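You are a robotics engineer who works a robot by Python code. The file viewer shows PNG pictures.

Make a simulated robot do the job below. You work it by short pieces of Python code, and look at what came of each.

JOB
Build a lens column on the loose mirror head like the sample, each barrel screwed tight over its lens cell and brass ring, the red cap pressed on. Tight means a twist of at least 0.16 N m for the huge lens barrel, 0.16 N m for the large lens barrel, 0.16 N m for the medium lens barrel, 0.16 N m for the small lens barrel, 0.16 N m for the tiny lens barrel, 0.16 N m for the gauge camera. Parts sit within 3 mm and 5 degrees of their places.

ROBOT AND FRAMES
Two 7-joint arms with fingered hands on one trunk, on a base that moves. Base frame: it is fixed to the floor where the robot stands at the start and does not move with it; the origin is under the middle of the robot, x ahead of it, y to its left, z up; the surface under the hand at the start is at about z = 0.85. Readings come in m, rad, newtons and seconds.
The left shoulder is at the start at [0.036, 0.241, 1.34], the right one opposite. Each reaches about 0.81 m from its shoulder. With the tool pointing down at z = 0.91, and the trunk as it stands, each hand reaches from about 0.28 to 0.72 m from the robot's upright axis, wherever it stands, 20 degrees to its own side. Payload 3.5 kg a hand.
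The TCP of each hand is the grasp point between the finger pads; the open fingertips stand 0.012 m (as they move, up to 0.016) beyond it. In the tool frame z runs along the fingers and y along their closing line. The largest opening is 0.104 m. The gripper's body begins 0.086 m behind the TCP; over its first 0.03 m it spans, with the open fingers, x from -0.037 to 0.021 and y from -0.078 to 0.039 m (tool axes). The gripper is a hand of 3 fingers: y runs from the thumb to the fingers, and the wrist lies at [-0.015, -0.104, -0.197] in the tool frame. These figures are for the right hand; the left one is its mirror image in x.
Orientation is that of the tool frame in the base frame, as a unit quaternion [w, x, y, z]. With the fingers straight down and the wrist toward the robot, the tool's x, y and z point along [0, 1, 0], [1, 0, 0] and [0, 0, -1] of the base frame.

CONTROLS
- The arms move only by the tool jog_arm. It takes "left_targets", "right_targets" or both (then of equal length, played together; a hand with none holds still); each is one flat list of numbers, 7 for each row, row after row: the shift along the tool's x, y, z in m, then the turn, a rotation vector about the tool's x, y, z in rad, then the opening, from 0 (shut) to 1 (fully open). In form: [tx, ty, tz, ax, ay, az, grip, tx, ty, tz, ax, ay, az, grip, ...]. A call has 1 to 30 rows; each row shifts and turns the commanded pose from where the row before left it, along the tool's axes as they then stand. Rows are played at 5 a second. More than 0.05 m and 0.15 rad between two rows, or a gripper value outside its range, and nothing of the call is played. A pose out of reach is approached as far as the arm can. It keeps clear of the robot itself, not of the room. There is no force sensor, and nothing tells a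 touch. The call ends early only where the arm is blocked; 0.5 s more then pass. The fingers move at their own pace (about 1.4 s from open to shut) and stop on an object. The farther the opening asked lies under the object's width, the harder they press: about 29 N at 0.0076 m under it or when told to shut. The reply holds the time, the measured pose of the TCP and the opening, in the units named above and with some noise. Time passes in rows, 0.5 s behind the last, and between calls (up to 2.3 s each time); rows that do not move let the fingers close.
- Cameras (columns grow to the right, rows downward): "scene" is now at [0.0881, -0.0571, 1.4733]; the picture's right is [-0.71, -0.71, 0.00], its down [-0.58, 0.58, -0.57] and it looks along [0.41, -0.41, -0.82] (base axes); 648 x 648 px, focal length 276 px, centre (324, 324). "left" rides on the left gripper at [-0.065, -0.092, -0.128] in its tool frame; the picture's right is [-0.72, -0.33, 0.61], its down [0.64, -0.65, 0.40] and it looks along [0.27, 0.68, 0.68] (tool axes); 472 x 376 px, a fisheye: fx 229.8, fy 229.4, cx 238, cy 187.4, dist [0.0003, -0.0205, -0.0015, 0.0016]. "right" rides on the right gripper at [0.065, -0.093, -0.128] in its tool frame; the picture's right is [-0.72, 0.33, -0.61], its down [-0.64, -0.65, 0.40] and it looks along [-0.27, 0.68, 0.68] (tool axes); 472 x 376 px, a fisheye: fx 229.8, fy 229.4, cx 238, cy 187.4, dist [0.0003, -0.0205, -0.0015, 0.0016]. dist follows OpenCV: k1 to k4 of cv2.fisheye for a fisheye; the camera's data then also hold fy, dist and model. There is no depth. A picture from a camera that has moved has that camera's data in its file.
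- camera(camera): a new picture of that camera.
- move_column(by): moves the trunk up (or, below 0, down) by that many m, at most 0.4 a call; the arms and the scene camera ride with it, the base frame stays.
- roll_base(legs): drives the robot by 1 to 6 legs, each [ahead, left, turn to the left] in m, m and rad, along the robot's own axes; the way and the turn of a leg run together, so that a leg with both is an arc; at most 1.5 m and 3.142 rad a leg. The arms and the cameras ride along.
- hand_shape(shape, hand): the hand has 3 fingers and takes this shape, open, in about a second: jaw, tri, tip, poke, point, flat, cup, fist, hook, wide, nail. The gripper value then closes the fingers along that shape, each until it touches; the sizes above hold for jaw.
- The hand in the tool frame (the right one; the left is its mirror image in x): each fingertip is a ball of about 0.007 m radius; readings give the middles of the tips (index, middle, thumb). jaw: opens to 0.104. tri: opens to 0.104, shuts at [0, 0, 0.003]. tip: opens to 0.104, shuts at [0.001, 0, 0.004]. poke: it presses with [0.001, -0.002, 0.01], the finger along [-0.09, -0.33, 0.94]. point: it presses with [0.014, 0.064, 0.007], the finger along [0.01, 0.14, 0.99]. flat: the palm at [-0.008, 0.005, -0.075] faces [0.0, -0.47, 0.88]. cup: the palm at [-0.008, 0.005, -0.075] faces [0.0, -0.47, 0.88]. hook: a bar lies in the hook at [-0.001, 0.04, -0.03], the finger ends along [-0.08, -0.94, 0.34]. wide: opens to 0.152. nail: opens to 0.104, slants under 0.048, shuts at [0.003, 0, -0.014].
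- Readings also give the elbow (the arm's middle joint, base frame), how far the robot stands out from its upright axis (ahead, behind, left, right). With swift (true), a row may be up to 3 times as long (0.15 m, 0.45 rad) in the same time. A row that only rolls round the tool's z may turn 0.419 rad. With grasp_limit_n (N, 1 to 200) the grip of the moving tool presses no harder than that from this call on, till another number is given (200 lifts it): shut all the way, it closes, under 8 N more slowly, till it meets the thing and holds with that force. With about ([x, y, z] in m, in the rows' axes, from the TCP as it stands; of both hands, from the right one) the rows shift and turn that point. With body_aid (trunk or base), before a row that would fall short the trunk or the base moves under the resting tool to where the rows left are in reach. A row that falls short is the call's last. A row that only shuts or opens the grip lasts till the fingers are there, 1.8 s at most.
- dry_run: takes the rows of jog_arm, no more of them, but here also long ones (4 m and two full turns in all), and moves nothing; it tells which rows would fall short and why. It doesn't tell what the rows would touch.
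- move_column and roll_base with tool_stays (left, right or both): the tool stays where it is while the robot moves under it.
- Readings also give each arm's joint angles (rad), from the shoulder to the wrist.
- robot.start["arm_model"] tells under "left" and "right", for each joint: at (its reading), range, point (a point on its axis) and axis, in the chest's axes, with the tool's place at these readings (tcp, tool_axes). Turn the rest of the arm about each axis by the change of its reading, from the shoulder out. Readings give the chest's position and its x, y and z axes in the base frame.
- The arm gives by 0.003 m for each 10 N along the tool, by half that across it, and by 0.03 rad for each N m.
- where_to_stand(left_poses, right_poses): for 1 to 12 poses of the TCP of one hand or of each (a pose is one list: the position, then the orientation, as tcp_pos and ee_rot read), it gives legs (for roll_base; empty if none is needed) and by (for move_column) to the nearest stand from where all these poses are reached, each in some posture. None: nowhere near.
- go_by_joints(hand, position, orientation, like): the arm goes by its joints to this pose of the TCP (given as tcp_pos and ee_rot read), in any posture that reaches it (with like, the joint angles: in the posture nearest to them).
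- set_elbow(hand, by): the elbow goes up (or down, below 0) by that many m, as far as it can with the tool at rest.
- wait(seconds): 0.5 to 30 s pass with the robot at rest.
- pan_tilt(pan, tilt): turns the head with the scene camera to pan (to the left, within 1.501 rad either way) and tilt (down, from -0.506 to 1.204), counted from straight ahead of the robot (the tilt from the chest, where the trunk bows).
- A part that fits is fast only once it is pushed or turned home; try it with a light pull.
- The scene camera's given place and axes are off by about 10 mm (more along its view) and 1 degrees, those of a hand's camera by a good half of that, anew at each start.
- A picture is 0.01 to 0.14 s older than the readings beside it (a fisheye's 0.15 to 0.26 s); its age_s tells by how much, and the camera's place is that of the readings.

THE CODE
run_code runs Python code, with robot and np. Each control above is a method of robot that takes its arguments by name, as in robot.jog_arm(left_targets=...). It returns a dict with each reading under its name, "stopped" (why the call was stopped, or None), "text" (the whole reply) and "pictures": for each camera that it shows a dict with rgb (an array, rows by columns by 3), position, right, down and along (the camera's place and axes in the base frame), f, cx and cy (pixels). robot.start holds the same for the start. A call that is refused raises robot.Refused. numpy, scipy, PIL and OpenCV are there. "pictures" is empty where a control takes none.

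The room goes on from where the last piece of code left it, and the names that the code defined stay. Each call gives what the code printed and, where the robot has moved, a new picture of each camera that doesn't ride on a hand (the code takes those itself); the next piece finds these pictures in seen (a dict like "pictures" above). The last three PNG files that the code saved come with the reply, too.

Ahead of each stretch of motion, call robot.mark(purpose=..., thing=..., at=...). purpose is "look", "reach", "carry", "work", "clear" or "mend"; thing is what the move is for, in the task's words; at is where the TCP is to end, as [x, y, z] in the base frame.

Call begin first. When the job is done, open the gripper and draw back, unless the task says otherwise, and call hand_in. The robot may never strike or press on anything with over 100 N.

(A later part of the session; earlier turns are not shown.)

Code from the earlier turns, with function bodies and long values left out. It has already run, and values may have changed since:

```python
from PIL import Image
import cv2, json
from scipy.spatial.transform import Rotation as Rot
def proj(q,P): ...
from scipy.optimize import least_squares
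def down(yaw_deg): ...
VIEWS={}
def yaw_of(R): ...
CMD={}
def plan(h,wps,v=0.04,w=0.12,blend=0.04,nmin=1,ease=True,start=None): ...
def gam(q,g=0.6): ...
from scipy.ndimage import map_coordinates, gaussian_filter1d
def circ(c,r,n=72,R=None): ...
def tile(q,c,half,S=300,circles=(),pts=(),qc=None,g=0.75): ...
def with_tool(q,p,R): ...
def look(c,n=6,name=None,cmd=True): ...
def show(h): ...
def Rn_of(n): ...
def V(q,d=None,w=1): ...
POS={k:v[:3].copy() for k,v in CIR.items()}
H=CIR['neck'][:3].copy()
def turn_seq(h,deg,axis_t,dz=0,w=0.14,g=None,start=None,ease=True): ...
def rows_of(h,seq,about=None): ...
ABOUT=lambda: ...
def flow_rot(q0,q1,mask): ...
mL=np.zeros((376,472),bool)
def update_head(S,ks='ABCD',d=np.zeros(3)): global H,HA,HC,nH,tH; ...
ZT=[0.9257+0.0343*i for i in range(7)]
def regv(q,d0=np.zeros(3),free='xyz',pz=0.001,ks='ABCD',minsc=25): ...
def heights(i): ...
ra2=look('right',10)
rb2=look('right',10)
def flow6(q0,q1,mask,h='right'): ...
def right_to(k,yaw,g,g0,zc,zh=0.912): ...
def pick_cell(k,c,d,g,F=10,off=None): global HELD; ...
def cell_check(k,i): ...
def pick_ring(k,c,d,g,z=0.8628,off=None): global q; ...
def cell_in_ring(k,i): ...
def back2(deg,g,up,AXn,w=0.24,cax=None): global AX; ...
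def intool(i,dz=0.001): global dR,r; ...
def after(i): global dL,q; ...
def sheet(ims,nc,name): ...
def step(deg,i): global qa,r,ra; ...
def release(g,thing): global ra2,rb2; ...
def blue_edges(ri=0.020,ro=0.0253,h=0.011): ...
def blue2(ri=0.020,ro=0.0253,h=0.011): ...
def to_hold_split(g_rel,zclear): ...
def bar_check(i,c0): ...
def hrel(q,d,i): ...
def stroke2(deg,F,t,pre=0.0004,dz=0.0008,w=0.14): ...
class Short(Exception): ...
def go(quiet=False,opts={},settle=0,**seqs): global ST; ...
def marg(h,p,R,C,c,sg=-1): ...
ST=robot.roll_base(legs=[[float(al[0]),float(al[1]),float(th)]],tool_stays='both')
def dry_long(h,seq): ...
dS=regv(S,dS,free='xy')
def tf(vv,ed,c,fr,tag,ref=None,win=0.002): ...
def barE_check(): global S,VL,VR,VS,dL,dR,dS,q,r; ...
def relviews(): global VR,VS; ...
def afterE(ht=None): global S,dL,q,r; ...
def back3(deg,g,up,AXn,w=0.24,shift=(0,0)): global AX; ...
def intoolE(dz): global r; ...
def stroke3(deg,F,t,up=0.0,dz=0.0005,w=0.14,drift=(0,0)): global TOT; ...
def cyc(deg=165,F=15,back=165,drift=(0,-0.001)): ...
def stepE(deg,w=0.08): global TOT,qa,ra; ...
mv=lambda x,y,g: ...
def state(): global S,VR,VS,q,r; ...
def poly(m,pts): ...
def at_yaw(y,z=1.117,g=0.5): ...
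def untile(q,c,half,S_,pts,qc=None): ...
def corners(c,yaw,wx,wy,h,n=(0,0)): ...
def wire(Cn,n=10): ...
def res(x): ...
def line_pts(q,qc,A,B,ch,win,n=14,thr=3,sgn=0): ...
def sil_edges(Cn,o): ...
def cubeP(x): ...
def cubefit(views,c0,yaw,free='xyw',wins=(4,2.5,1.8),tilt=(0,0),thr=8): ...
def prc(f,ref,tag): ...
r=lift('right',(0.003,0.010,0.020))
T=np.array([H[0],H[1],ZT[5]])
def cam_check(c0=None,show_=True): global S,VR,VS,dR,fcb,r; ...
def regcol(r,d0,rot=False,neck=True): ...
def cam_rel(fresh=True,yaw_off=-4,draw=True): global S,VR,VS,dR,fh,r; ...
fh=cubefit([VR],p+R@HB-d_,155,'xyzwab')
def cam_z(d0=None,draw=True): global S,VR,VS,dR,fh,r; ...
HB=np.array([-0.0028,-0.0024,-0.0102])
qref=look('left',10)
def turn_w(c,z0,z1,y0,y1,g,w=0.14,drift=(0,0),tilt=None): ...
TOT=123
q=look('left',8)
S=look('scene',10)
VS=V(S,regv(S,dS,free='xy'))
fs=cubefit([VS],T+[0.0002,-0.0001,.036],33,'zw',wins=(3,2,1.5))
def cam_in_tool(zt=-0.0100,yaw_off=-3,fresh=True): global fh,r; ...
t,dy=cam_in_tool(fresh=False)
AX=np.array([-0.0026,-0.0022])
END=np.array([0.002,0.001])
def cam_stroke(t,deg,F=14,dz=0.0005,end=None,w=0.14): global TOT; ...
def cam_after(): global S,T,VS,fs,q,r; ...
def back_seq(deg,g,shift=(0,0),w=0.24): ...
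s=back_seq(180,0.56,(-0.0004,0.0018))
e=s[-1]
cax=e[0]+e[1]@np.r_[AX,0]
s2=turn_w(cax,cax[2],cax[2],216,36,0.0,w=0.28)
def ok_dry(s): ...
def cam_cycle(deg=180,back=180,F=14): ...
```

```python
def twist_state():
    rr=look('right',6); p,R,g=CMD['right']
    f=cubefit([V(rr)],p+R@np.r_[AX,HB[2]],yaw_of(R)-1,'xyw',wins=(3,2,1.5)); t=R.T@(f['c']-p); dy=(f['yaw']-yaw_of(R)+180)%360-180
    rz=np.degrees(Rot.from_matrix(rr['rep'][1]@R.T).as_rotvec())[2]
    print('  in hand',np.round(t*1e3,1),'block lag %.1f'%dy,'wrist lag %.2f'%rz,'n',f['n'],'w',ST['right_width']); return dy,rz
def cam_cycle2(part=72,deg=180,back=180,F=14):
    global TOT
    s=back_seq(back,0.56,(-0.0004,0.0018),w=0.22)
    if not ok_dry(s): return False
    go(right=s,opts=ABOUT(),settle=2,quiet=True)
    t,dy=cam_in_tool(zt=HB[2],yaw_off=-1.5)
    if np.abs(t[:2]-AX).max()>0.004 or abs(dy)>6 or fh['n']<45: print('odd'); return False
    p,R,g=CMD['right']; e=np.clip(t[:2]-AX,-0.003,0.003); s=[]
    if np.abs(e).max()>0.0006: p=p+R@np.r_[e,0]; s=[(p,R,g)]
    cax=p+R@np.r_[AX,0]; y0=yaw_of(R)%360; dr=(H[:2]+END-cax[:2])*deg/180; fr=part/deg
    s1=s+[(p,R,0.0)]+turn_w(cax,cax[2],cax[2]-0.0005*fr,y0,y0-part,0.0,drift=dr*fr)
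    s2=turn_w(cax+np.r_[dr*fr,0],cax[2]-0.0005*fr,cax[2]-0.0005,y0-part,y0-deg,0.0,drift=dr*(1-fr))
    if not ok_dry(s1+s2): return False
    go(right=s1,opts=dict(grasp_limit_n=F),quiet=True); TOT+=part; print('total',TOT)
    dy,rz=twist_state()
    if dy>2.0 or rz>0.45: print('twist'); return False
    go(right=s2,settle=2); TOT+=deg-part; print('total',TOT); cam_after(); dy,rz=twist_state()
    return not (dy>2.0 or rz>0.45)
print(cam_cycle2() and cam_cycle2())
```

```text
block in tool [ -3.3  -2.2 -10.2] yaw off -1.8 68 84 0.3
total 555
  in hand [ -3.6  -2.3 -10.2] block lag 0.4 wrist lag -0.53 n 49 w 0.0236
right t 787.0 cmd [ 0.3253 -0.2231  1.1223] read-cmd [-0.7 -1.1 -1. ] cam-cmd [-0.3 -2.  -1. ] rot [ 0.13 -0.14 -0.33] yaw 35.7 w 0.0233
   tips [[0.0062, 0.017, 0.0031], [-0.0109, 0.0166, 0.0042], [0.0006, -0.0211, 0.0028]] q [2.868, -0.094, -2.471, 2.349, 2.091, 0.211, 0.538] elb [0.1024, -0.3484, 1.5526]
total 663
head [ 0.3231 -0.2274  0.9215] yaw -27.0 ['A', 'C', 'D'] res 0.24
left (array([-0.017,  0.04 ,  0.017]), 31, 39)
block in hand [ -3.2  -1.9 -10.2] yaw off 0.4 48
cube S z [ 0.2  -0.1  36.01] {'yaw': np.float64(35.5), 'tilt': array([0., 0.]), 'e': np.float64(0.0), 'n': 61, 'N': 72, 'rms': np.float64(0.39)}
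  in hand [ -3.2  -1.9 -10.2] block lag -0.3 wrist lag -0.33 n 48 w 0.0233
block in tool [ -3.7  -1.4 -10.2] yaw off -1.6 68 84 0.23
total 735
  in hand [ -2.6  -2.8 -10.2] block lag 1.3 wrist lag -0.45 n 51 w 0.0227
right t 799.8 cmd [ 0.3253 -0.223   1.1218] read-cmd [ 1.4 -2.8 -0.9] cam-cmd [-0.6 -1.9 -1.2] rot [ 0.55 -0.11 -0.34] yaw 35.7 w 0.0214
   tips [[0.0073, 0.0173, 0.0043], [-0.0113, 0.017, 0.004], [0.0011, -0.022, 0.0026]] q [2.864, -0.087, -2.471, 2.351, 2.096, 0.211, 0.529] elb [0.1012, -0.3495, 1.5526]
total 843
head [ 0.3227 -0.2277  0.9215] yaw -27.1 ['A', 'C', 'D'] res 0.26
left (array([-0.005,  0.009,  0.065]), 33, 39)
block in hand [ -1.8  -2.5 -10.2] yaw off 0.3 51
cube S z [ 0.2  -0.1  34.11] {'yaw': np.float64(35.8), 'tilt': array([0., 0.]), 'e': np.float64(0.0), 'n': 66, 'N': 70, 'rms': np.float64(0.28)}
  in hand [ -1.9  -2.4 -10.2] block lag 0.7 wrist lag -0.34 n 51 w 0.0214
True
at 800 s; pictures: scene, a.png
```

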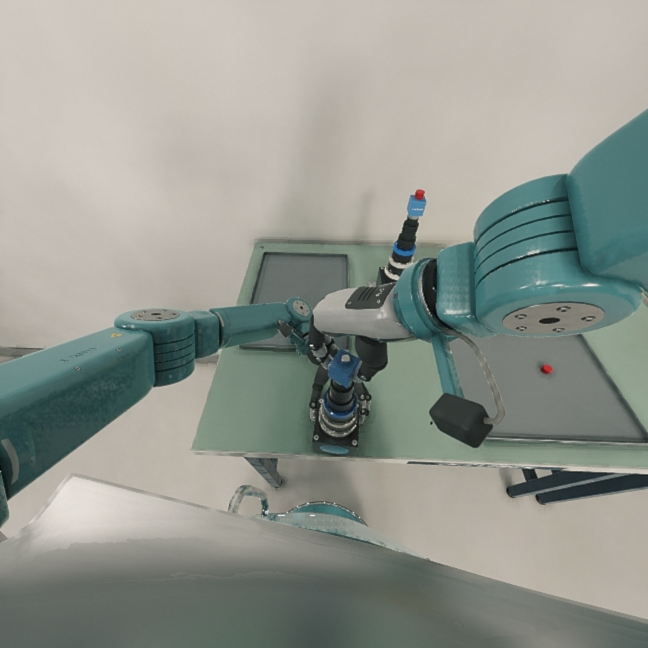

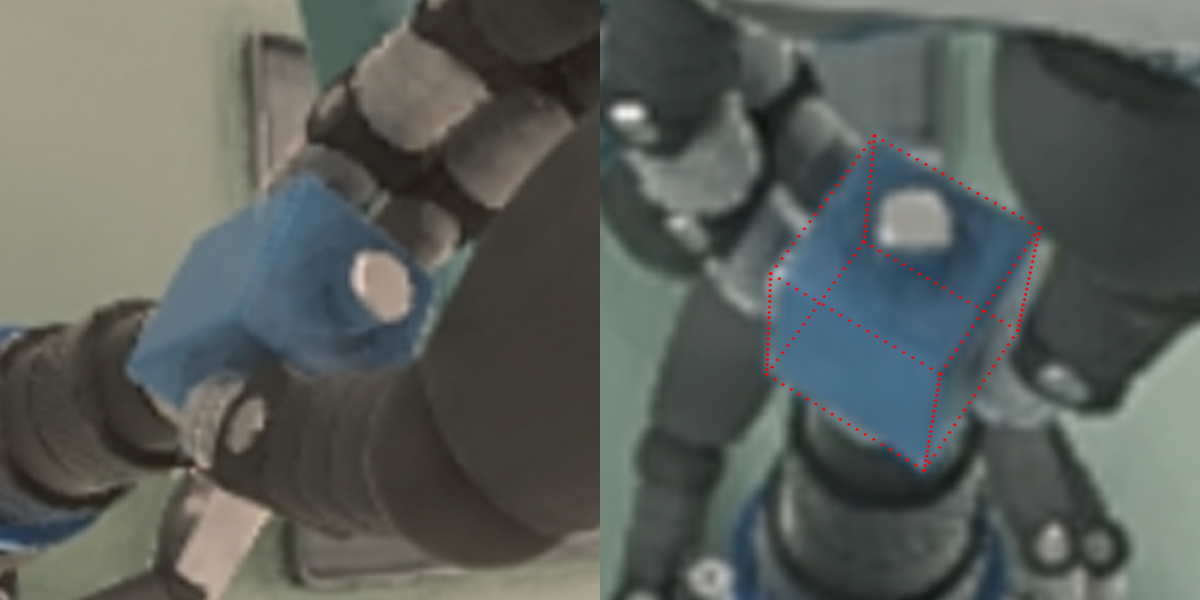

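```python
print(cam_cycle2())
```

```text
block in tool [ -3.5  -2.2 -10.2] yaw off 0.2 71 84 0.27
total 915
  in hand [ -2.3  -2.8 -10.2] block lag 2.5 wrist lag -0.34 n 53 w 0.0218
twist
False
at 809 s; pictures: scene
```

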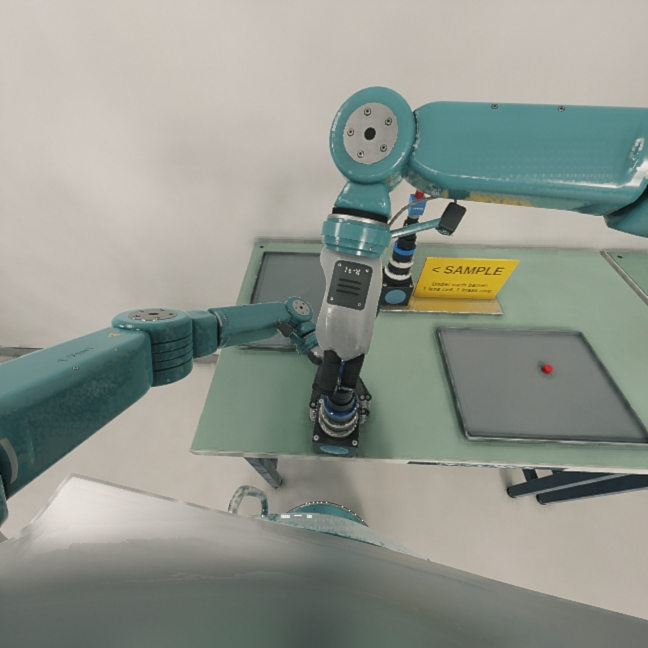

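```python
def cam_more(deg,w=0.14,dz=None):
    global TOT
    p,R,g=CMD['right']; cax=p+R@np.r_[AX,0]; y0=yaw_of(R)%360; dr=(H[:2]+END-cax[:2])*min(1,deg/max(y0-36,1))
    s=turn_w(cax,cax[2],cax[2]-(deg/360*0.001 if dz is None else dz),y0,y0-deg,0.0,drift=dr,w=w)
    if not ok_dry(s): return None
    go(right=s,settle=1); TOT+=deg; print('total',TOT); o=twist_state(); print('  left',flow_rot(qref,look('left',8),mL)); return o
dy,rz=cam_more(36)
if dy<4.5 and rz<0.05: dy,rz=cam_more(72); cam_after()
```

```text
right t 811.0 cmd [ 0.3214 -0.2243  1.1215] read-cmd [-0.3 -1.5 -0.3] cam-cmd [-1.6 -0.5 -0.1] rot [ 0.09 -0.15 -0.25] yaw 107.8 w 0.0222
   tips [[0.0074, 0.016, 0.0048], [-0.0121, 0.0181, 0.0036], [-0.0009, -0.0226, 0.0036]] q [1.888, 0.318, -1.702, 1.857, 2.344, -1.098, -1.096] elb [0.1845, -0.535, 1.3468]
total 951
  in hand [ -2.3  -2.7 -10.2] block lag 2.6 wrist lag -0.25 n 51 w 0.0222
  left (array([-0.053,  0.021,  0.055]), 33, 39)
right t 813.3 cmd [ 0.325  -0.2233  1.1213] read-cmd [ 0.6 -2.9 -0. ] cam-cmd [-0.3 -2.   0.6] rot [ 0.51  0.02 -0.26] yaw 35.7 w 0.0213
   tips [[0.0074, 0.0168, 0.0041], [-0.0121, 0.0181, 0.0036], [0.0002, -0.0203, 0.0024]] q [2.852, -0.075, -2.466, 2.349, 2.107, 0.195, 0.511] elb [0.1053, -0.3531, 1.5524]
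total 1023
  in hand [ -1.9  -2.4 -10.2] block lag 2.3 wrist lag -0.26 n 47 w 0.0213
  left (array([-0.094, -0.067,  0.15 ]), 24, 39)
head [ 0.3225 -0.2275  0.9215] yaw -26.7 ['A', 'C', 'D'] res 0.26
left (array([-0.085, -0.045,  0.158]), 25, 39)
block in hand [ -1.8  -2.5 -10.2] yaw off 2.3 47
cube S z [ 0.2  -0.1  34.11] {'yaw': np.float64(36.6), 'tilt': array([0., 0.]), 'e': np.float64(0.0), 'n': 68, 'N': 72, 'rms': np.float64(0.27)}
at 813 s; pictures: scene, a.png
```

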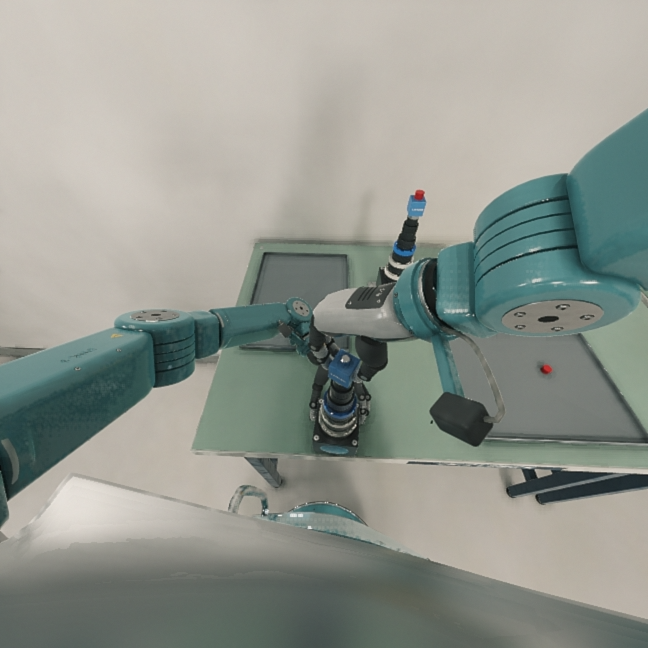

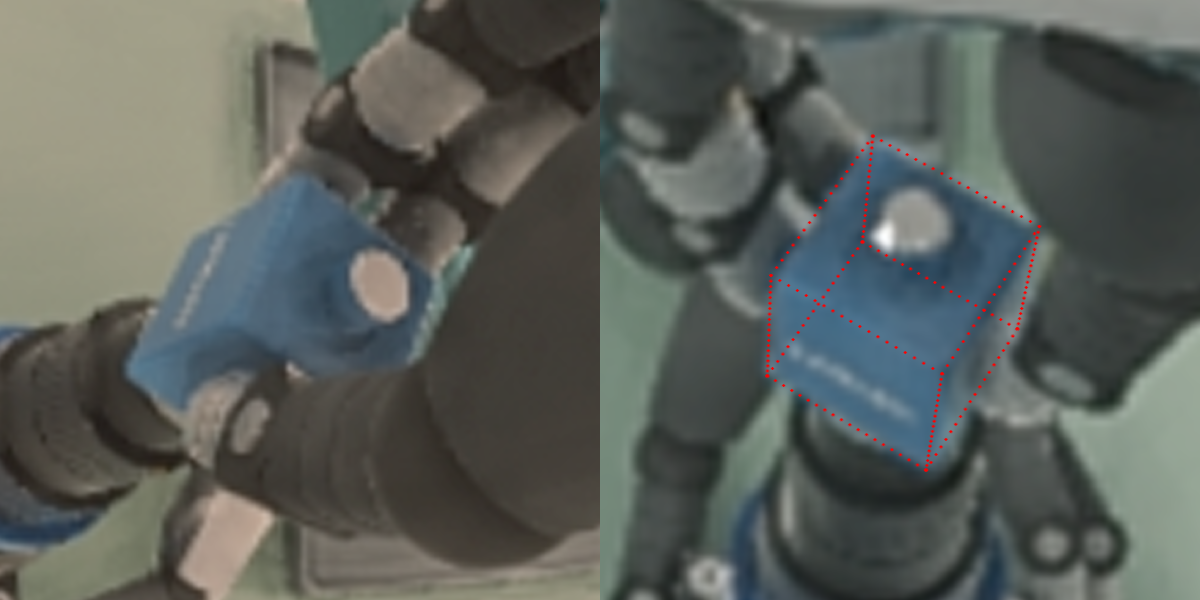

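```python
s=back_seq(92,0.56,(-0.0002,0.0006),w=0.22); assert ok_dry(s)
go(right=s,opts=ABOUT(),settle=2); t,dy=cam_in_tool(zt=HB[2],yaw_off=0); qref=look('left',10)
assert np.abs(t[:2]-AX).max()<0.004 and abs(dy)<6 and fh['n']>45
p,R,g=CMD['right']; e=np.clip(t[:2]-AX,-0.003,0.003); s=[]
if np.abs(e).max()>0.0006: p=p+R@np.r_[e,0]; s=[(p,R,g)]
cax=p+R@np.r_[AX,0]; print('axis-H',(cax-H)[:2]*1e3); END=cax[:2]-H[:2]+np.array([0,-0.0005])
s+=[(p,R,0.0)]+turn_w(cax,cax[2],cax[2]-0.0001,128,86,0.0)
assert ok_dry(s); go(right=s,opts=dict(grasp_limit_n=24),settle=1); TOT+=42; twist_state(); print(flow_rot(qref,look('left',8),mL))
```

```text
right t 817.3 cmd [ 0.3211 -0.2259  1.1213] read-cmd [ 0.6 -0.6 -1.2] cam-cmd [ 0.7 -1.  -0.5] rot [ 0.56 -0.03 -0.38] yaw 127.6 w 0.0577
   tips [[0.0061, 0.0356, 0.0041], [-0.0114, 0.0359, 0.004], [0.0001, -0.0369, 0.0031]] q [1.806, 0.213, -1.639, 1.709, 2.365, -1.356, -1.386] elb [0.2065, -0.5105, 1.329]
block in tool [ -4.7  -1.4 -10.2] yaw off -1.4 63 72 0.24
axis-H [3.18163861 3.32558763]
right t 820.6 cmd [ 0.3233 -0.2218  1.1212] read-cmd [-0.7 -1.6 -0.6] cam-cmd [ 0.1 -1.6 -0.5] rot [ 0.43 -0.4  -0.22] yaw 85.8 w 0.0203
   tips [[0.0049, 0.0174, 0.005], [-0.0112, 0.0186, 0.0039], [-0.0019, -0.0209, 0.0037]] q [1.986, 0.403, -1.796, 2.025, 2.224, -0.806, -0.696] elb [0.1603, -0.5468, 1.3697]
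  in hand [ -3.2  -1.7 -10.2] block lag 2.1 wrist lag -0.22 n 52 w 0.0203
(array([-0.143, -0.138, -0.202]), 28, 39)
at 821 s; pictures: scene
```

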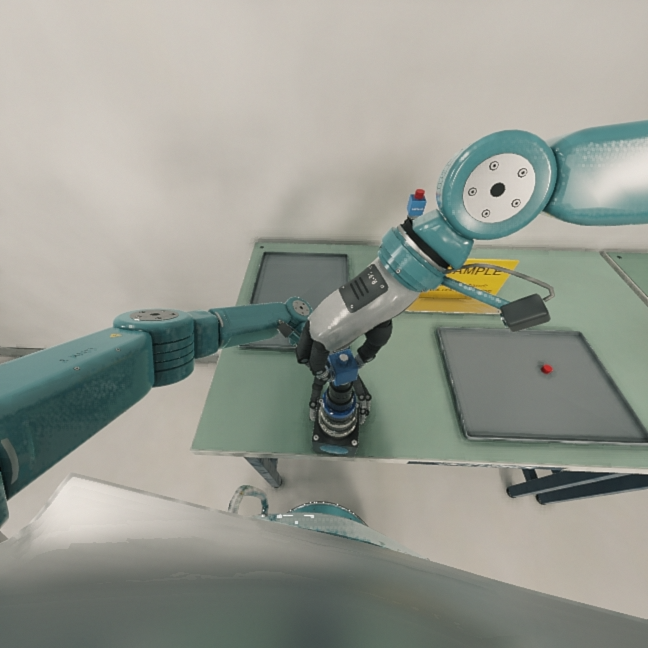

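```python
END=np.array([0.002,0.001]); cam_more(12,w=0.07,dz=0); f=cam_after()
```

```text
right t 822.1 cmd [ 0.3235 -0.2219  1.1212] read-cmd [-1.4 -1.4 -0.6] cam-cmd [-0.4 -1.7 -0.2] rot [ 0.26 -0.53  0.04] yaw 74.0 w 0.0202
   tips [[0.0064, 0.016, 0.0042], [-0.0112, 0.0186, 0.0039], [-0.0019, -0.0216, 0.0029]] q [2.087, 0.422, -1.885, 2.121, 2.114, -0.644, -0.414] elb [0.1469, -0.5439, 1.3917]
total 1077
  in hand [ -3.9  -1.8 -10.2] block lag 6.3 wrist lag 0.04 n 52 w 0.0202
  left (array([-0.074, -0.059, -0.297]), 33, 39)
head [ 0.3224 -0.2272  0.9215] yaw -27.2 ['A', 'C', 'D'] res 0.18
left (array([-0.071, -0.051, -0.294]), 34, 39)
block in hand [ -3.9  -1.8 -10.2] yaw off 6.1 53
cube S z [ 0.2  -0.1  35.08] {'yaw': np.float64(77.5), 'tilt': array([0., 0.]), 'e': np.float64(0.0), 'n': 55, 'N': 76, 'rms': np.float64(0.27)}
at 822 s; pictures: scene, a.png
```

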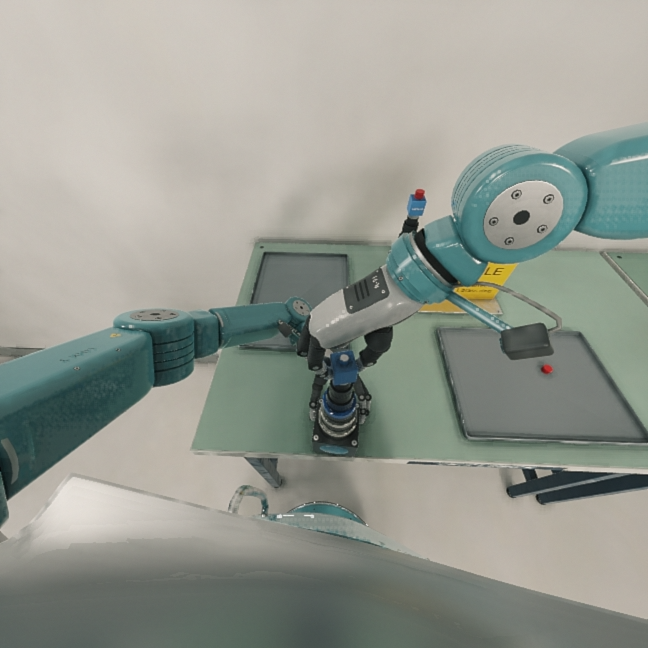

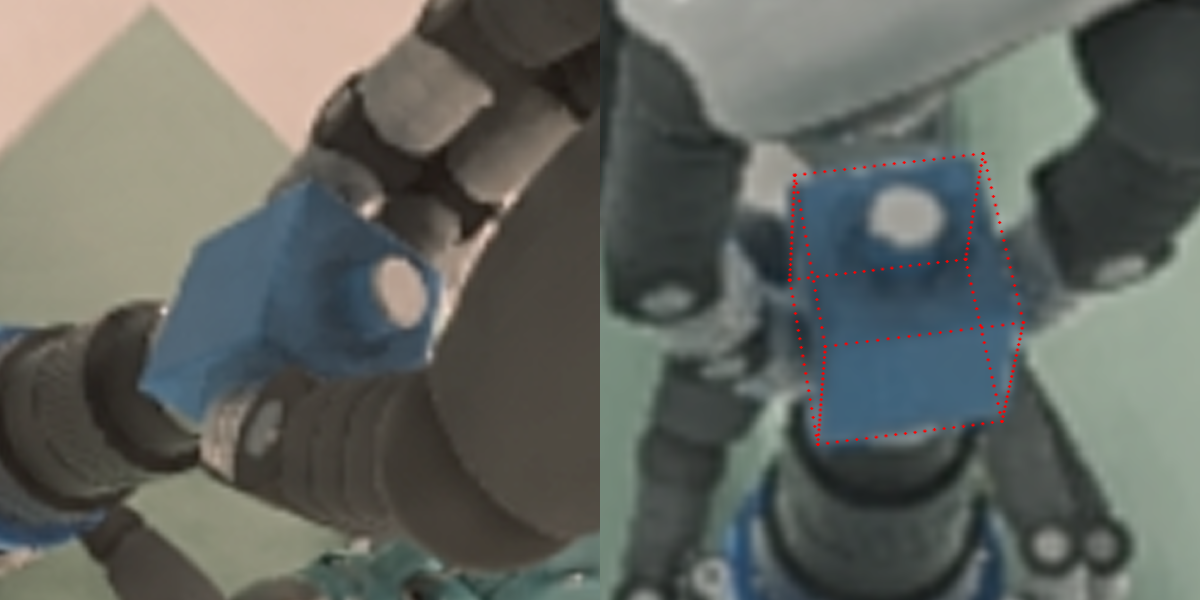

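```python
cam_more(8,w=0.05,dz=0); f=cam_after()
```

```text
right t 823.3 cmd [ 0.3237 -0.222   1.1212] read-cmd [-1.1 -1.4 -0.6] cam-cmd [-1.1 -2.5 -1.3] rot [ 0.39 -0.3  -0.03] yaw 66.0 w 0.0202
   tips [[0.0064, 0.016, 0.0042], [-0.0112, 0.0186, 0.0039], [-0.001, -0.0214, 0.003]] q [2.185, 0.407, -1.977, 2.176, 2.033, -0.518, -0.201] elb [0.1392, -0.5365, 1.4184]
total 1085
  in hand [ -3.6  -1.8 -10.2] block lag 5.5 wrist lag -0.03 n 53 w 0.0202
  left (array([-0.038, -0.106, -0.311]), 30, 39)
head [ 0.3225 -0.2272  0.9215] yaw -27.3 ['A', 'C', 'D'] res 0.16
left (array([-0.025, -0.084, -0.306]), 33, 39)
block in hand [ -3.7  -1.7 -10.2] yaw off 5.7 54
cube S z [ 0.2  -0.1  34.47] {'yaw': np.float64(71.1), 'tilt': array([0., 0.]), 'e': np.float64(0.0), 'n': 77, 'N': 79, 'rms': np.float64(0.28)}
at 823 s; pictures: scene, a.png
```

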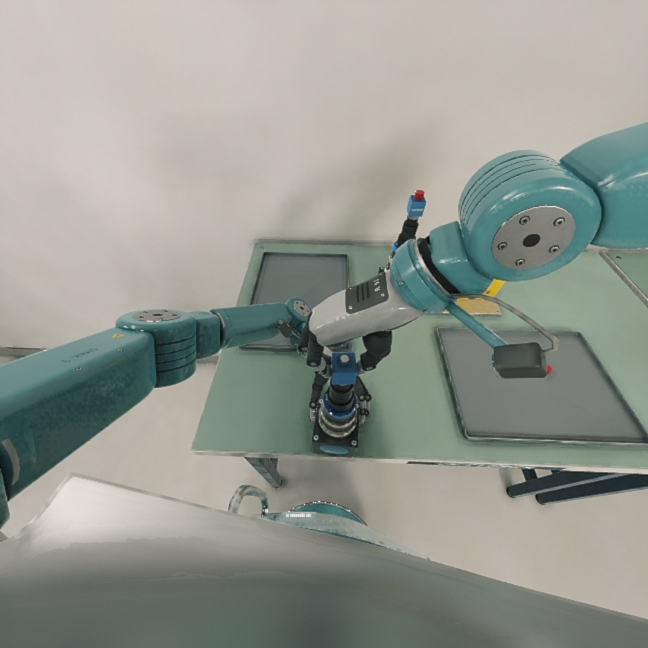

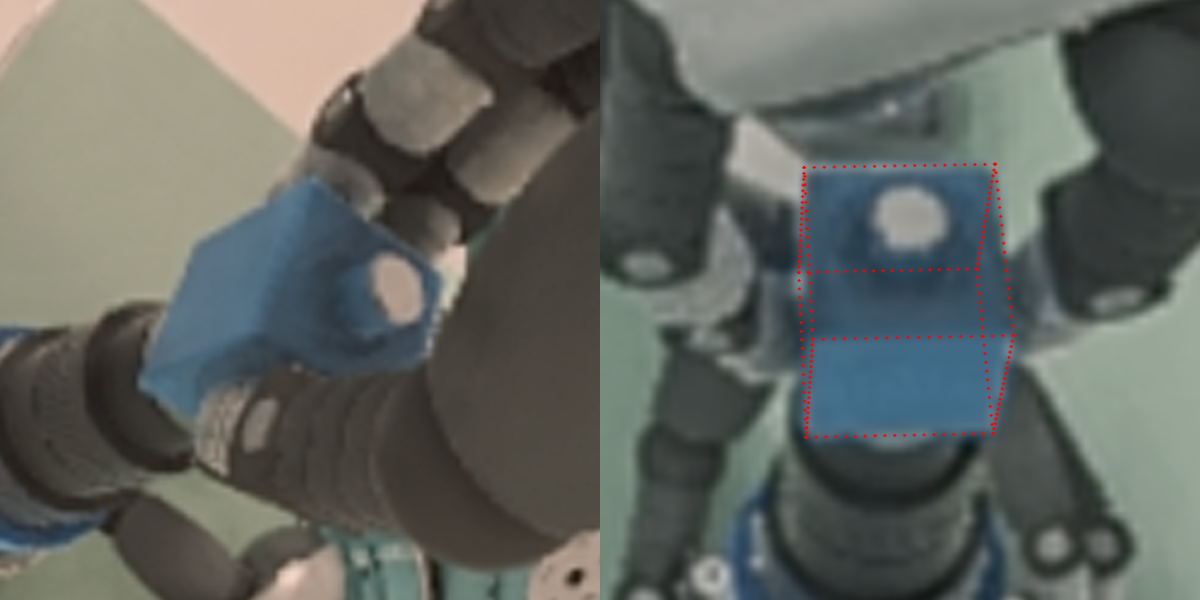

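```python
cam_more(9,w=0.05,dz=0); f=cam_after()
```

```text
right t 824.6 cmd [ 0.324  -0.2221  1.1212] read-cmd [-0.9 -1.3 -0.5] cam-cmd [-0.1 -2.5 -0.6] rot [ 0.22 -0.39  0.22] yaw 57.2 w 0.0202
   tips [[0.0064, 0.016, 0.0042], [-0.0112, 0.0186, 0.0039], [-0.001, -0.0214, 0.003]] q [2.325, 0.358, -2.096, 2.238, 1.909, -0.37, 0.094] elb [0.1274, -0.5174, 1.4513]
total 1094
  in hand [ -3.2  -1.8 -10.2] block lag 5.8 wrist lag 0.22 n 54 w 0.0202
  left (array([-0.042,  0.108, -0.426]), 30, 39)
head [ 0.3225 -0.227   0.9215] yaw -27.4 ['A', 'C', 'D'] res 0.18
left (array([-0.047,  0.099, -0.432]), 29, 39)
block in hand [ -3.3  -1.8 -10.2] yaw off 5.8 52
cube S z [ 0.2  -0.1  34.47] {'yaw': np.float64(62.1), 'tilt': array([0., 0.]), 'e': np.float64(0.0), 'n': 75, 'N': 80, 'rms': np.float64(0.3)}
at 825 s; pictures: scene, a.png
```

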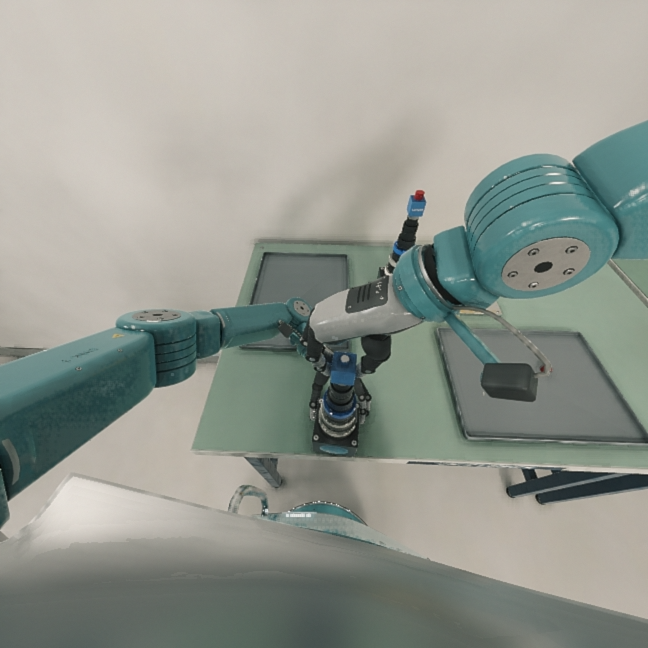

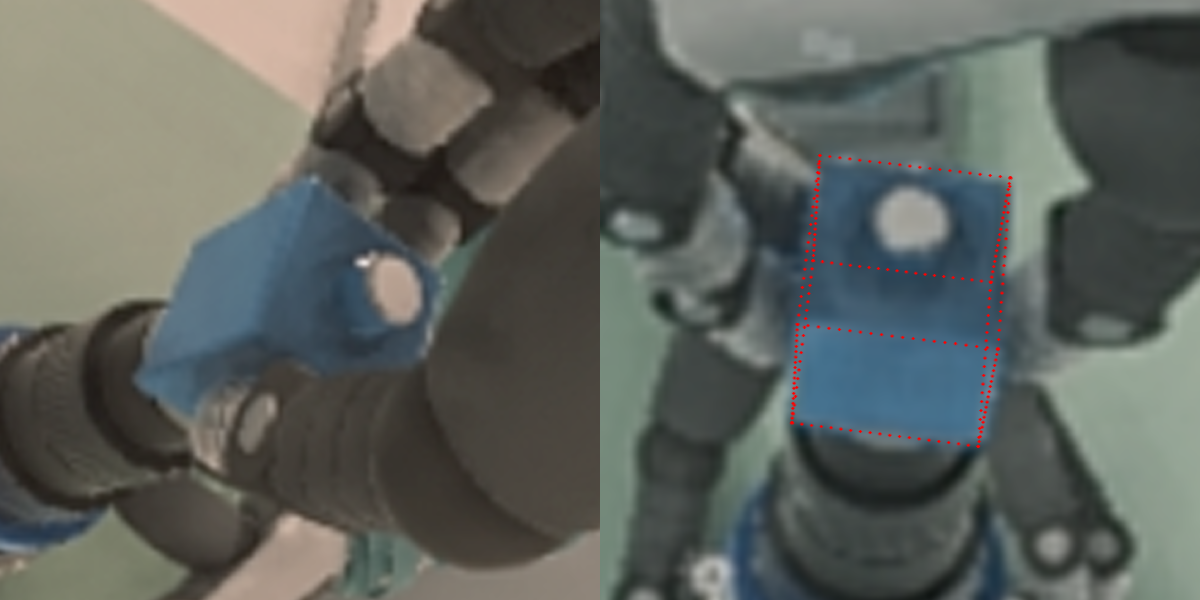

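```python
release(0.5,"gauge camera"); show('right')
m=np.zeros((376,472),np.uint8)
poly(m,[(400,0),(500,0),(515,130),(500,240),(470,330),(400,160)])
poly(m,[(320,255),(400,255),(460,345),(420,360),(280,400)])
poly(m,[(470,640),(500,610),(640,590),(670,520),(710,540),(700,750),(470,750)])
poly(m,[(120,750),(190,560),(215,575),(170,750)])
x=flow6(ra2,rb2,m); print('twist',-x[2]/0.03)
im=cv2.resize(gam(ra2)['rgb'],(944,752),interpolation=cv2.INTER_CUBIC); mm=cv2.resize(m,(944,752),interpolation=cv2.INTER_NEAREST)>0; im2=im.copy(); im2[~mm]//=2
Image.fromarray(np.hstack([im2,cv2.resize(gam(rb2)['rgb'],(944,752),interpolation=cv2.INTER_CUBIC)])).save('a.png')
```

```text
right t 826.4 cmd [ 0.324  -0.2221  1.1212] read-cmd [-1.  -1.5 -0.3] cam-cmd [-1.2 -2.8 -0.4] rot [ 0.24 -0.39 -0.24] yaw 56.8 w 0.0501
   tips [[0.0056, 0.0339, 0.0042], [-0.0112, 0.0336, 0.0039], [-0.0002, -0.0348, 0.0037]] q [2.332, 0.356, -2.101, 2.239, 1.906, -0.365, 0.106] elb [0.1324, -0.516, 1.4524]
left (array([-0.019, -0.049,  0.014]), 37, 38)
right t 826.4 cmd [ 0.324  -0.2221  1.1212] read-cmd [-1.  -1.5 -0.3] cam-cmd [-1.2 -2.8 -0.4] rot [ 0.24 -0.39 -0.24] yaw 56.8 w 0.0501
   tips [[0.0056, 0.0339, 0.0042], [-0.0112, 0.0336, 0.0039], [-0.0002, -0.0348, 0.0037]] q [2.332, 0.356, -2.101, 2.239, 1.906, -0.365, 0.106] elb [0.1324, -0.516, 1.4524]
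turn [-0.03 -0.04 -1.04] +-0.04 shift [-0.2 -0.5 -0.7] 21 / 39
twist 0.6077944528935874
at 826 s; pictures: scene, a.png
```

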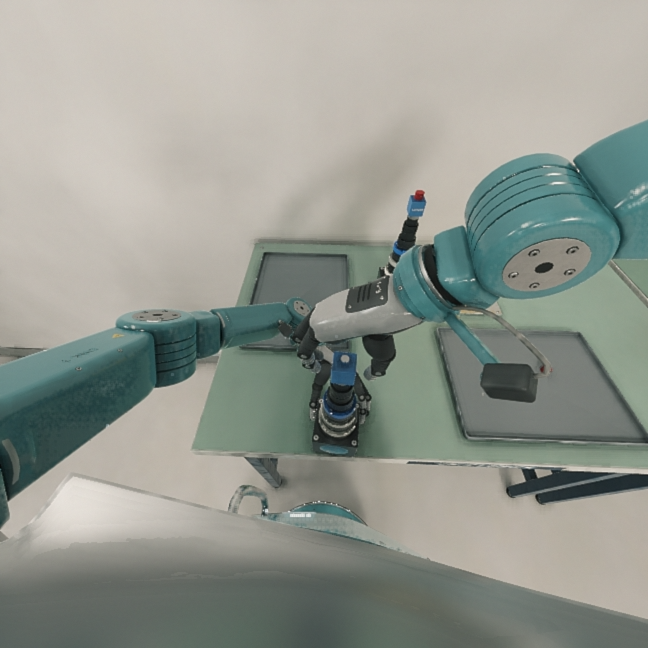

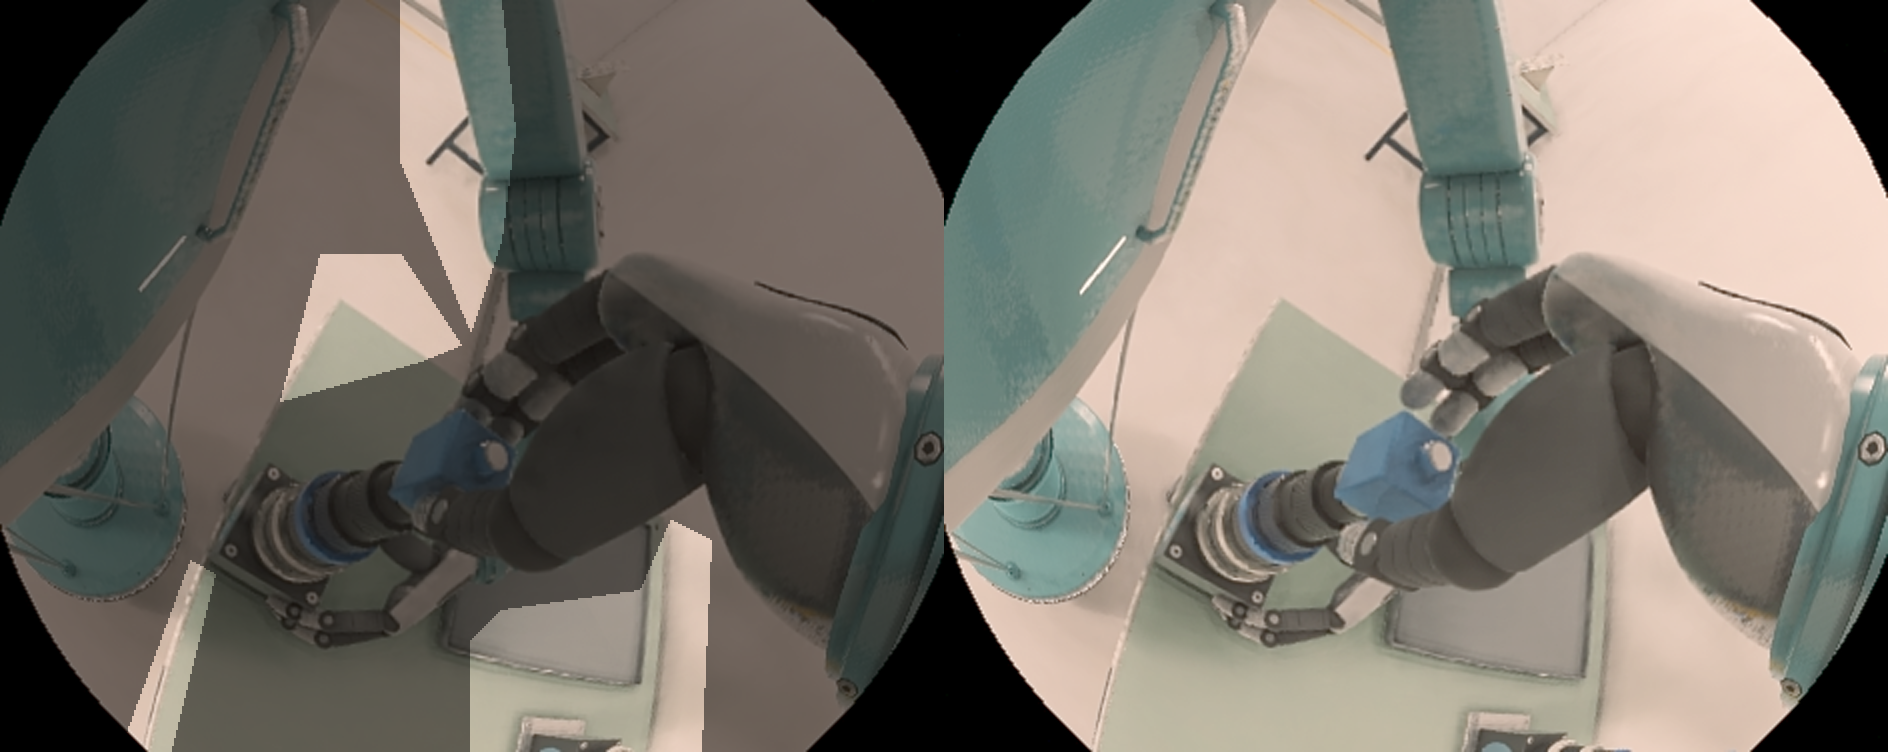

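```python
vv=[V(with_tool(VIEWS[k],*VIEWS[k]['rep'])) for k in ('R_barE','R_cam')]
S=look('scene',12); VS=V(S,regv(S,dS,free='xy'))
c0=np.array([0.284,-0.7276,0.8677])
sheet([tile(v[0],c0-[0,0,.005],0.022,600,circles=[circ(c0,0.008,30),circ(np.r_[c0[:2],0.8557],0.008,30)],qc=v[1]) for v in vv+[VS]]+[tile(S,[0.61,-0.506,1.145],0.03,600),tile(S,T+[0,0,.04],0.025,600,qc=VS[1]),tile(rb2,CMD['right'][0]+[0,0,.015],0.025,600)],3,'a.png')
```

```text
scene reg [ 0.59 -0.07  0.  ] 0.1 {'A': (24, 44), 'B': (11, 14), 'C': (24, 48), 'D': (24, 53)}
at 826 s; pictures: a.png
```

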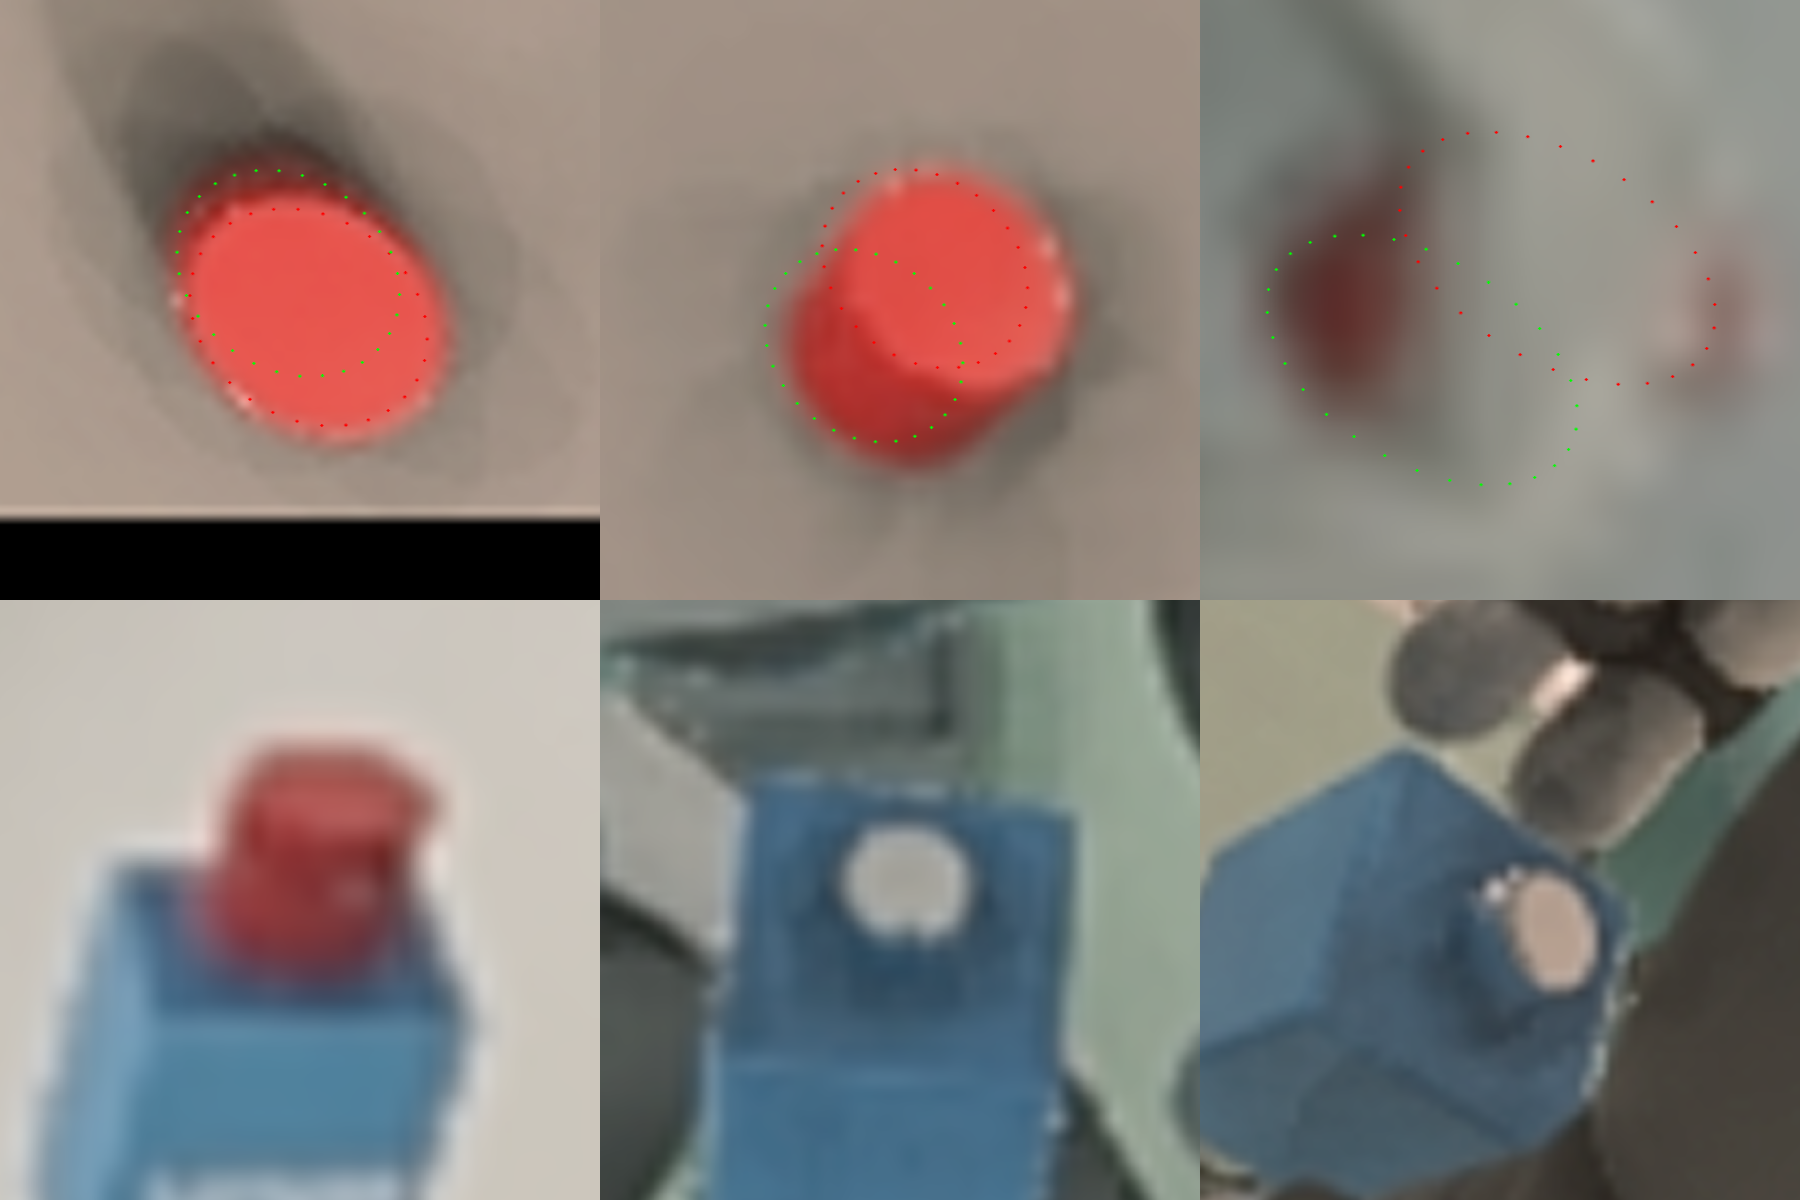

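```python
from scipy.spatial import ConvexHull
def red_of(q):
    I=q['rgb'].astype(float); return (I[...,0]-I[...,1])
def cap_hull(qc,c,rad,h,tilt=(0,0)):
    n=np.r_[tilt,1.]; n/=np.linalg.norm(n); Rn=Rn_of(n); P=proj(qc,np.r_[circ(c,rad,90,Rn),circ(c-h*n,rad,90,Rn)]); return ConvexHull(P)
def cap_pts(q,qc,c,rad,h,tilt=(0,0),win=3.0,thr=10,N=90):
    hu=cap_hull(qc,c,rad,h,tilt); Vx=hu.points[hu.vertices]; Vx=np.r_[Vx,Vx[:1]]; L=np.r_[0,np.cumsum(np.linalg.norm(np.diff(Vx,axis=0),axis=1))]; u=np.linspace(0,L[-1],N,endpoint=False)
    P=np.stack([np.interp(u,L,Vx[:,k]) for k in range(2)],1); nn=hu.equations[np.argmax(P@hu.equations[:,:2].T+hu.equations[:,2],1),:2]
    U=np.linspace(-win,win,41); G=P[:,None]+U[None,:,None]*nn[:,None]; v=map_coordinates(red_of(q),[G[...,1]-.5,G[...,0]-.5],order=3)
    gr=-gaussian_filter1d(v,2,axis=1,order=1)/(U[1]-U[0]); j=gr.argmax(1); ok=(gr.max(1)>thr)&(j>1)&(j<39); return (P+U[j][:,None]*nn)[ok]
def capfit(views,c0,free='xy',rad=None,h=None,tilt=(0,0),wins=(4,2.5,1.8),floor=None):
    x=np.r_[c0,rad or CAPR,h or CAPH,tilt].astype(float); ix=['xyzrhab'.index(k) for k in free]
    def un(z):
        if floor is not None: z[4]=z[2]-floor
        return z[:3],z[3],z[4],z[5:7]
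    for win in wins:
        D=[cap_pts(q,qc,*un(x),win=win) for q,qc,w in views]
        def f(y):
            z=x.copy(); z[ix]=y; o=[]
            for (q,qc,w),P in zip(views,D):
                E=cap_hull(qc,*un(z)).equations; o.append((P@E[:,:2].T+E[:,2]).max(1))
            return np.concatenate(o)
        s=least_squares(f,x[ix],loss='cauchy',f_scale=0.3,x_scale=np.array([1e-3,1e-3,1e-3,3e-4,1e-3,.05,.05])[ix],diff_step=None); x[ix]=s.x; un(x)
    ok=np.abs(s.fun)<0.6; pts=[]; i=0
    for P in D: pts.append(P[ok[i:i+len(P)]]); i+=len(P)
    return dict(c=x[:3].copy(),r=x[3],h=x[4],tilt=np.degrees(x[5:7]).round(1),n=int(ok.sum()),N=len(ok),rms=np.sqrt(np.mean(s.fun[ok]**2)).round(2),pts=pts,x=x)
def prk(f,ref,tag): print(tag,np.round((f['c']-ref)*1e3,2),'r %.2f h %.2f'%(f['r']*1e3,f['h']*1e3),f['tilt'],f['n'],f['N'],f['rms'])
CAPR,CAPH=0.009,0.012
f0=capfit(vv[:1],c0,'xyr',floor=0.8557); prk(f0,c0,'view0')
f1=capfit(vv[1:],c0+[0.001,-0.003,0],'xyzr',floor=0.8557); prk(f1,c0,'view1')
f2=capfit(vv,f1['c'],'xyzrh',rad=f1['r'],h=f1['h']); prk(f2,c0,'both')
sheet([tile(v[0],c0-[0,0,.005],0.022,600,circles=[circ(f2['c'],f2['r'],30),circ(f2['c']-[0,0,f2['h']],f2['r'],30)],qc=v[1],pts=pt) for v,pt in zip(vv,f2['pts'])],2,'a.png')
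```

```text
view0 [-1.19  0.07  0.  ] r 8.13 h 12.00 [0. 0.] 64 90 0.28
view1 [ 1.12 -2.24  0.39] r 8.69 h 12.39 [0. 0.] 90 90 0.16
both [-0.48 -2.28  2.63] r 8.44 h 12.61 [0. 0.] 110 180 0.21
at 826 s; pictures: a.png
```

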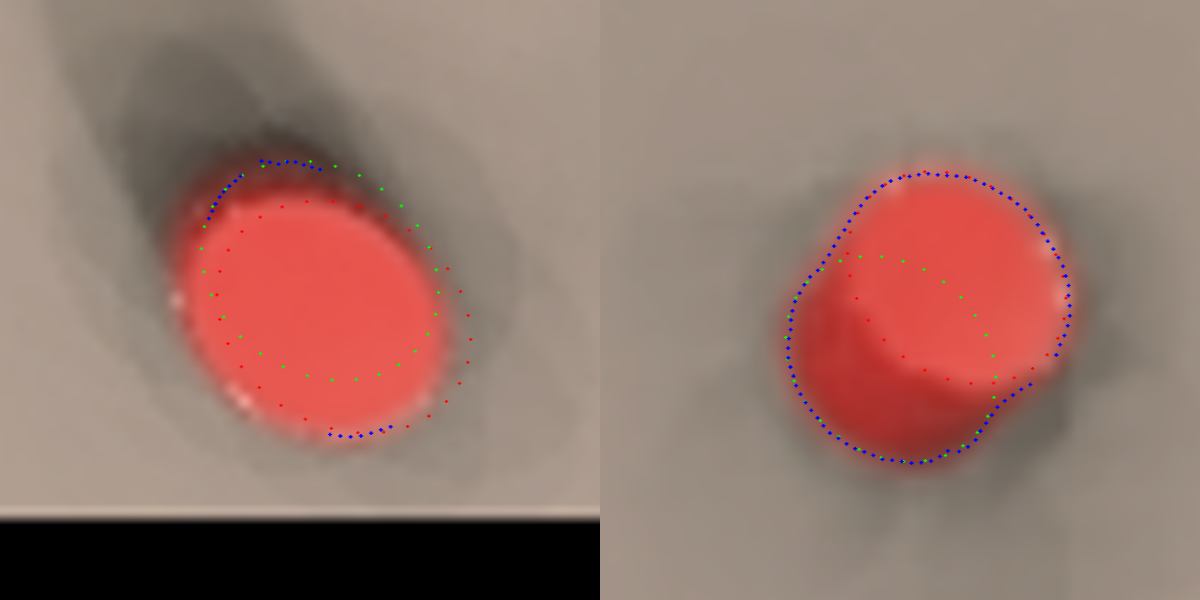

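```python
POS['cap']=np.array([0.2842,-0.7290,0.868]); CAPR,CAPH=0.0086,0.0124
p,R,g=CMD['right']; Rk=down(25); pk=POS['cap']-Rk@np.array([-0.0025,-0.001,0])+[0.002,0.001,0]; dd=np.r_[(pk-p)[:2]/np.linalg.norm((pk-p)[:2]),0]
s=plan('right',[([p[0]+0.002,p[1],1.168],None,None),(np.r_[p[:2],1.168]+0.08*dd,down(54),0.46),([pk[0],pk[1],0.93],Rk,0.32),([pk[0],pk[1],0.895],Rk,0.32)],v=0.035,blend=0.015)
print(len(s),np.round([np.r_[x[0],yaw_of(x[1])] for x in s[:6]],3)); assert ok_dry(s)
robot.mark(purpose="reach",thing="red cap",at=[float(pk[0]),float(pk[1]),0.867])
go(right=s,settle=3)
r=look('right',12); S=look('scene',12); VIEWS['S_cam']=S; VIEWS['R_cap']=r; rr=with_tool(r,*r['rep'])
f1=capfit([V(rr)],POS['cap'],'xy',floor=0.8557); prk(f1,POS['cap'],'xy')
f1=capfit([V(rr)],f1['c'],'xyzr',floor=0.8557,wins=(2,1.5)); prk(f1,POS['cap'],'xyzr')
f2=capfit([V(rr),vv[1]],f1['c'],'xyzrh',rad=f1['r'],h=f1['h'],wins=(3,2)); prk(f2,POS['cap'],'both')
print('in tool',r['rep'][1].T@(f1['c']-r['rep'][0])*1e3)
Image.fromarray(np.hstack([tile(rr,f1['c'],0.04,700,pts=f1['pts'][0]),tile(S,T-[0,0,.08],0.14,700)])).save('a.png')
```

```text
21 [[ 0.325 -0.222  1.139 57.003]
 [ 0.325 -0.228  1.166 56.775]
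 [ 0.322 -0.259  1.168 55.611]
 [ 0.319 -0.292  1.168 54.369]
 [ 0.316 -0.322  1.157 52.638]
 [ 0.314 -0.35   1.141 50.676]]
right t 831.3 cmd [ 0.2861 -0.7253  0.895 ] read-cmd [-2.7  2.2 -2.9] cam-cmd [-3.  -0.9 -2.3] rot [ 0.15  0.12 -0.33] yaw 24.7 w 0.0336
   tips [[0.0055, 0.024, 0.0043], [-0.0104, 0.024, 0.0042], [-0.0005, -0.0243, 0.0029]] q [1.344, 0.97, -1.799, 0.935, 2.47, -0.876, -1.468] elb [0.0069, -0.6164, 1.2155]
xy [ 2.03 -1.48  0.  ] r 8.60 h 12.30 [0. 0.] 64 82 0.29
xyzr [ 1.33 -1.37  1.61] r 8.32 h 13.91 [0. 0.] 70 81 0.18
both [-0.94 -1.1   4.04] r 8.46 h 12.79 [0. 0.] 124 170 0.27
in tool [-4.85746465  0.52643586 23.09623971]
at 831 s; pictures: scene, a.png
```

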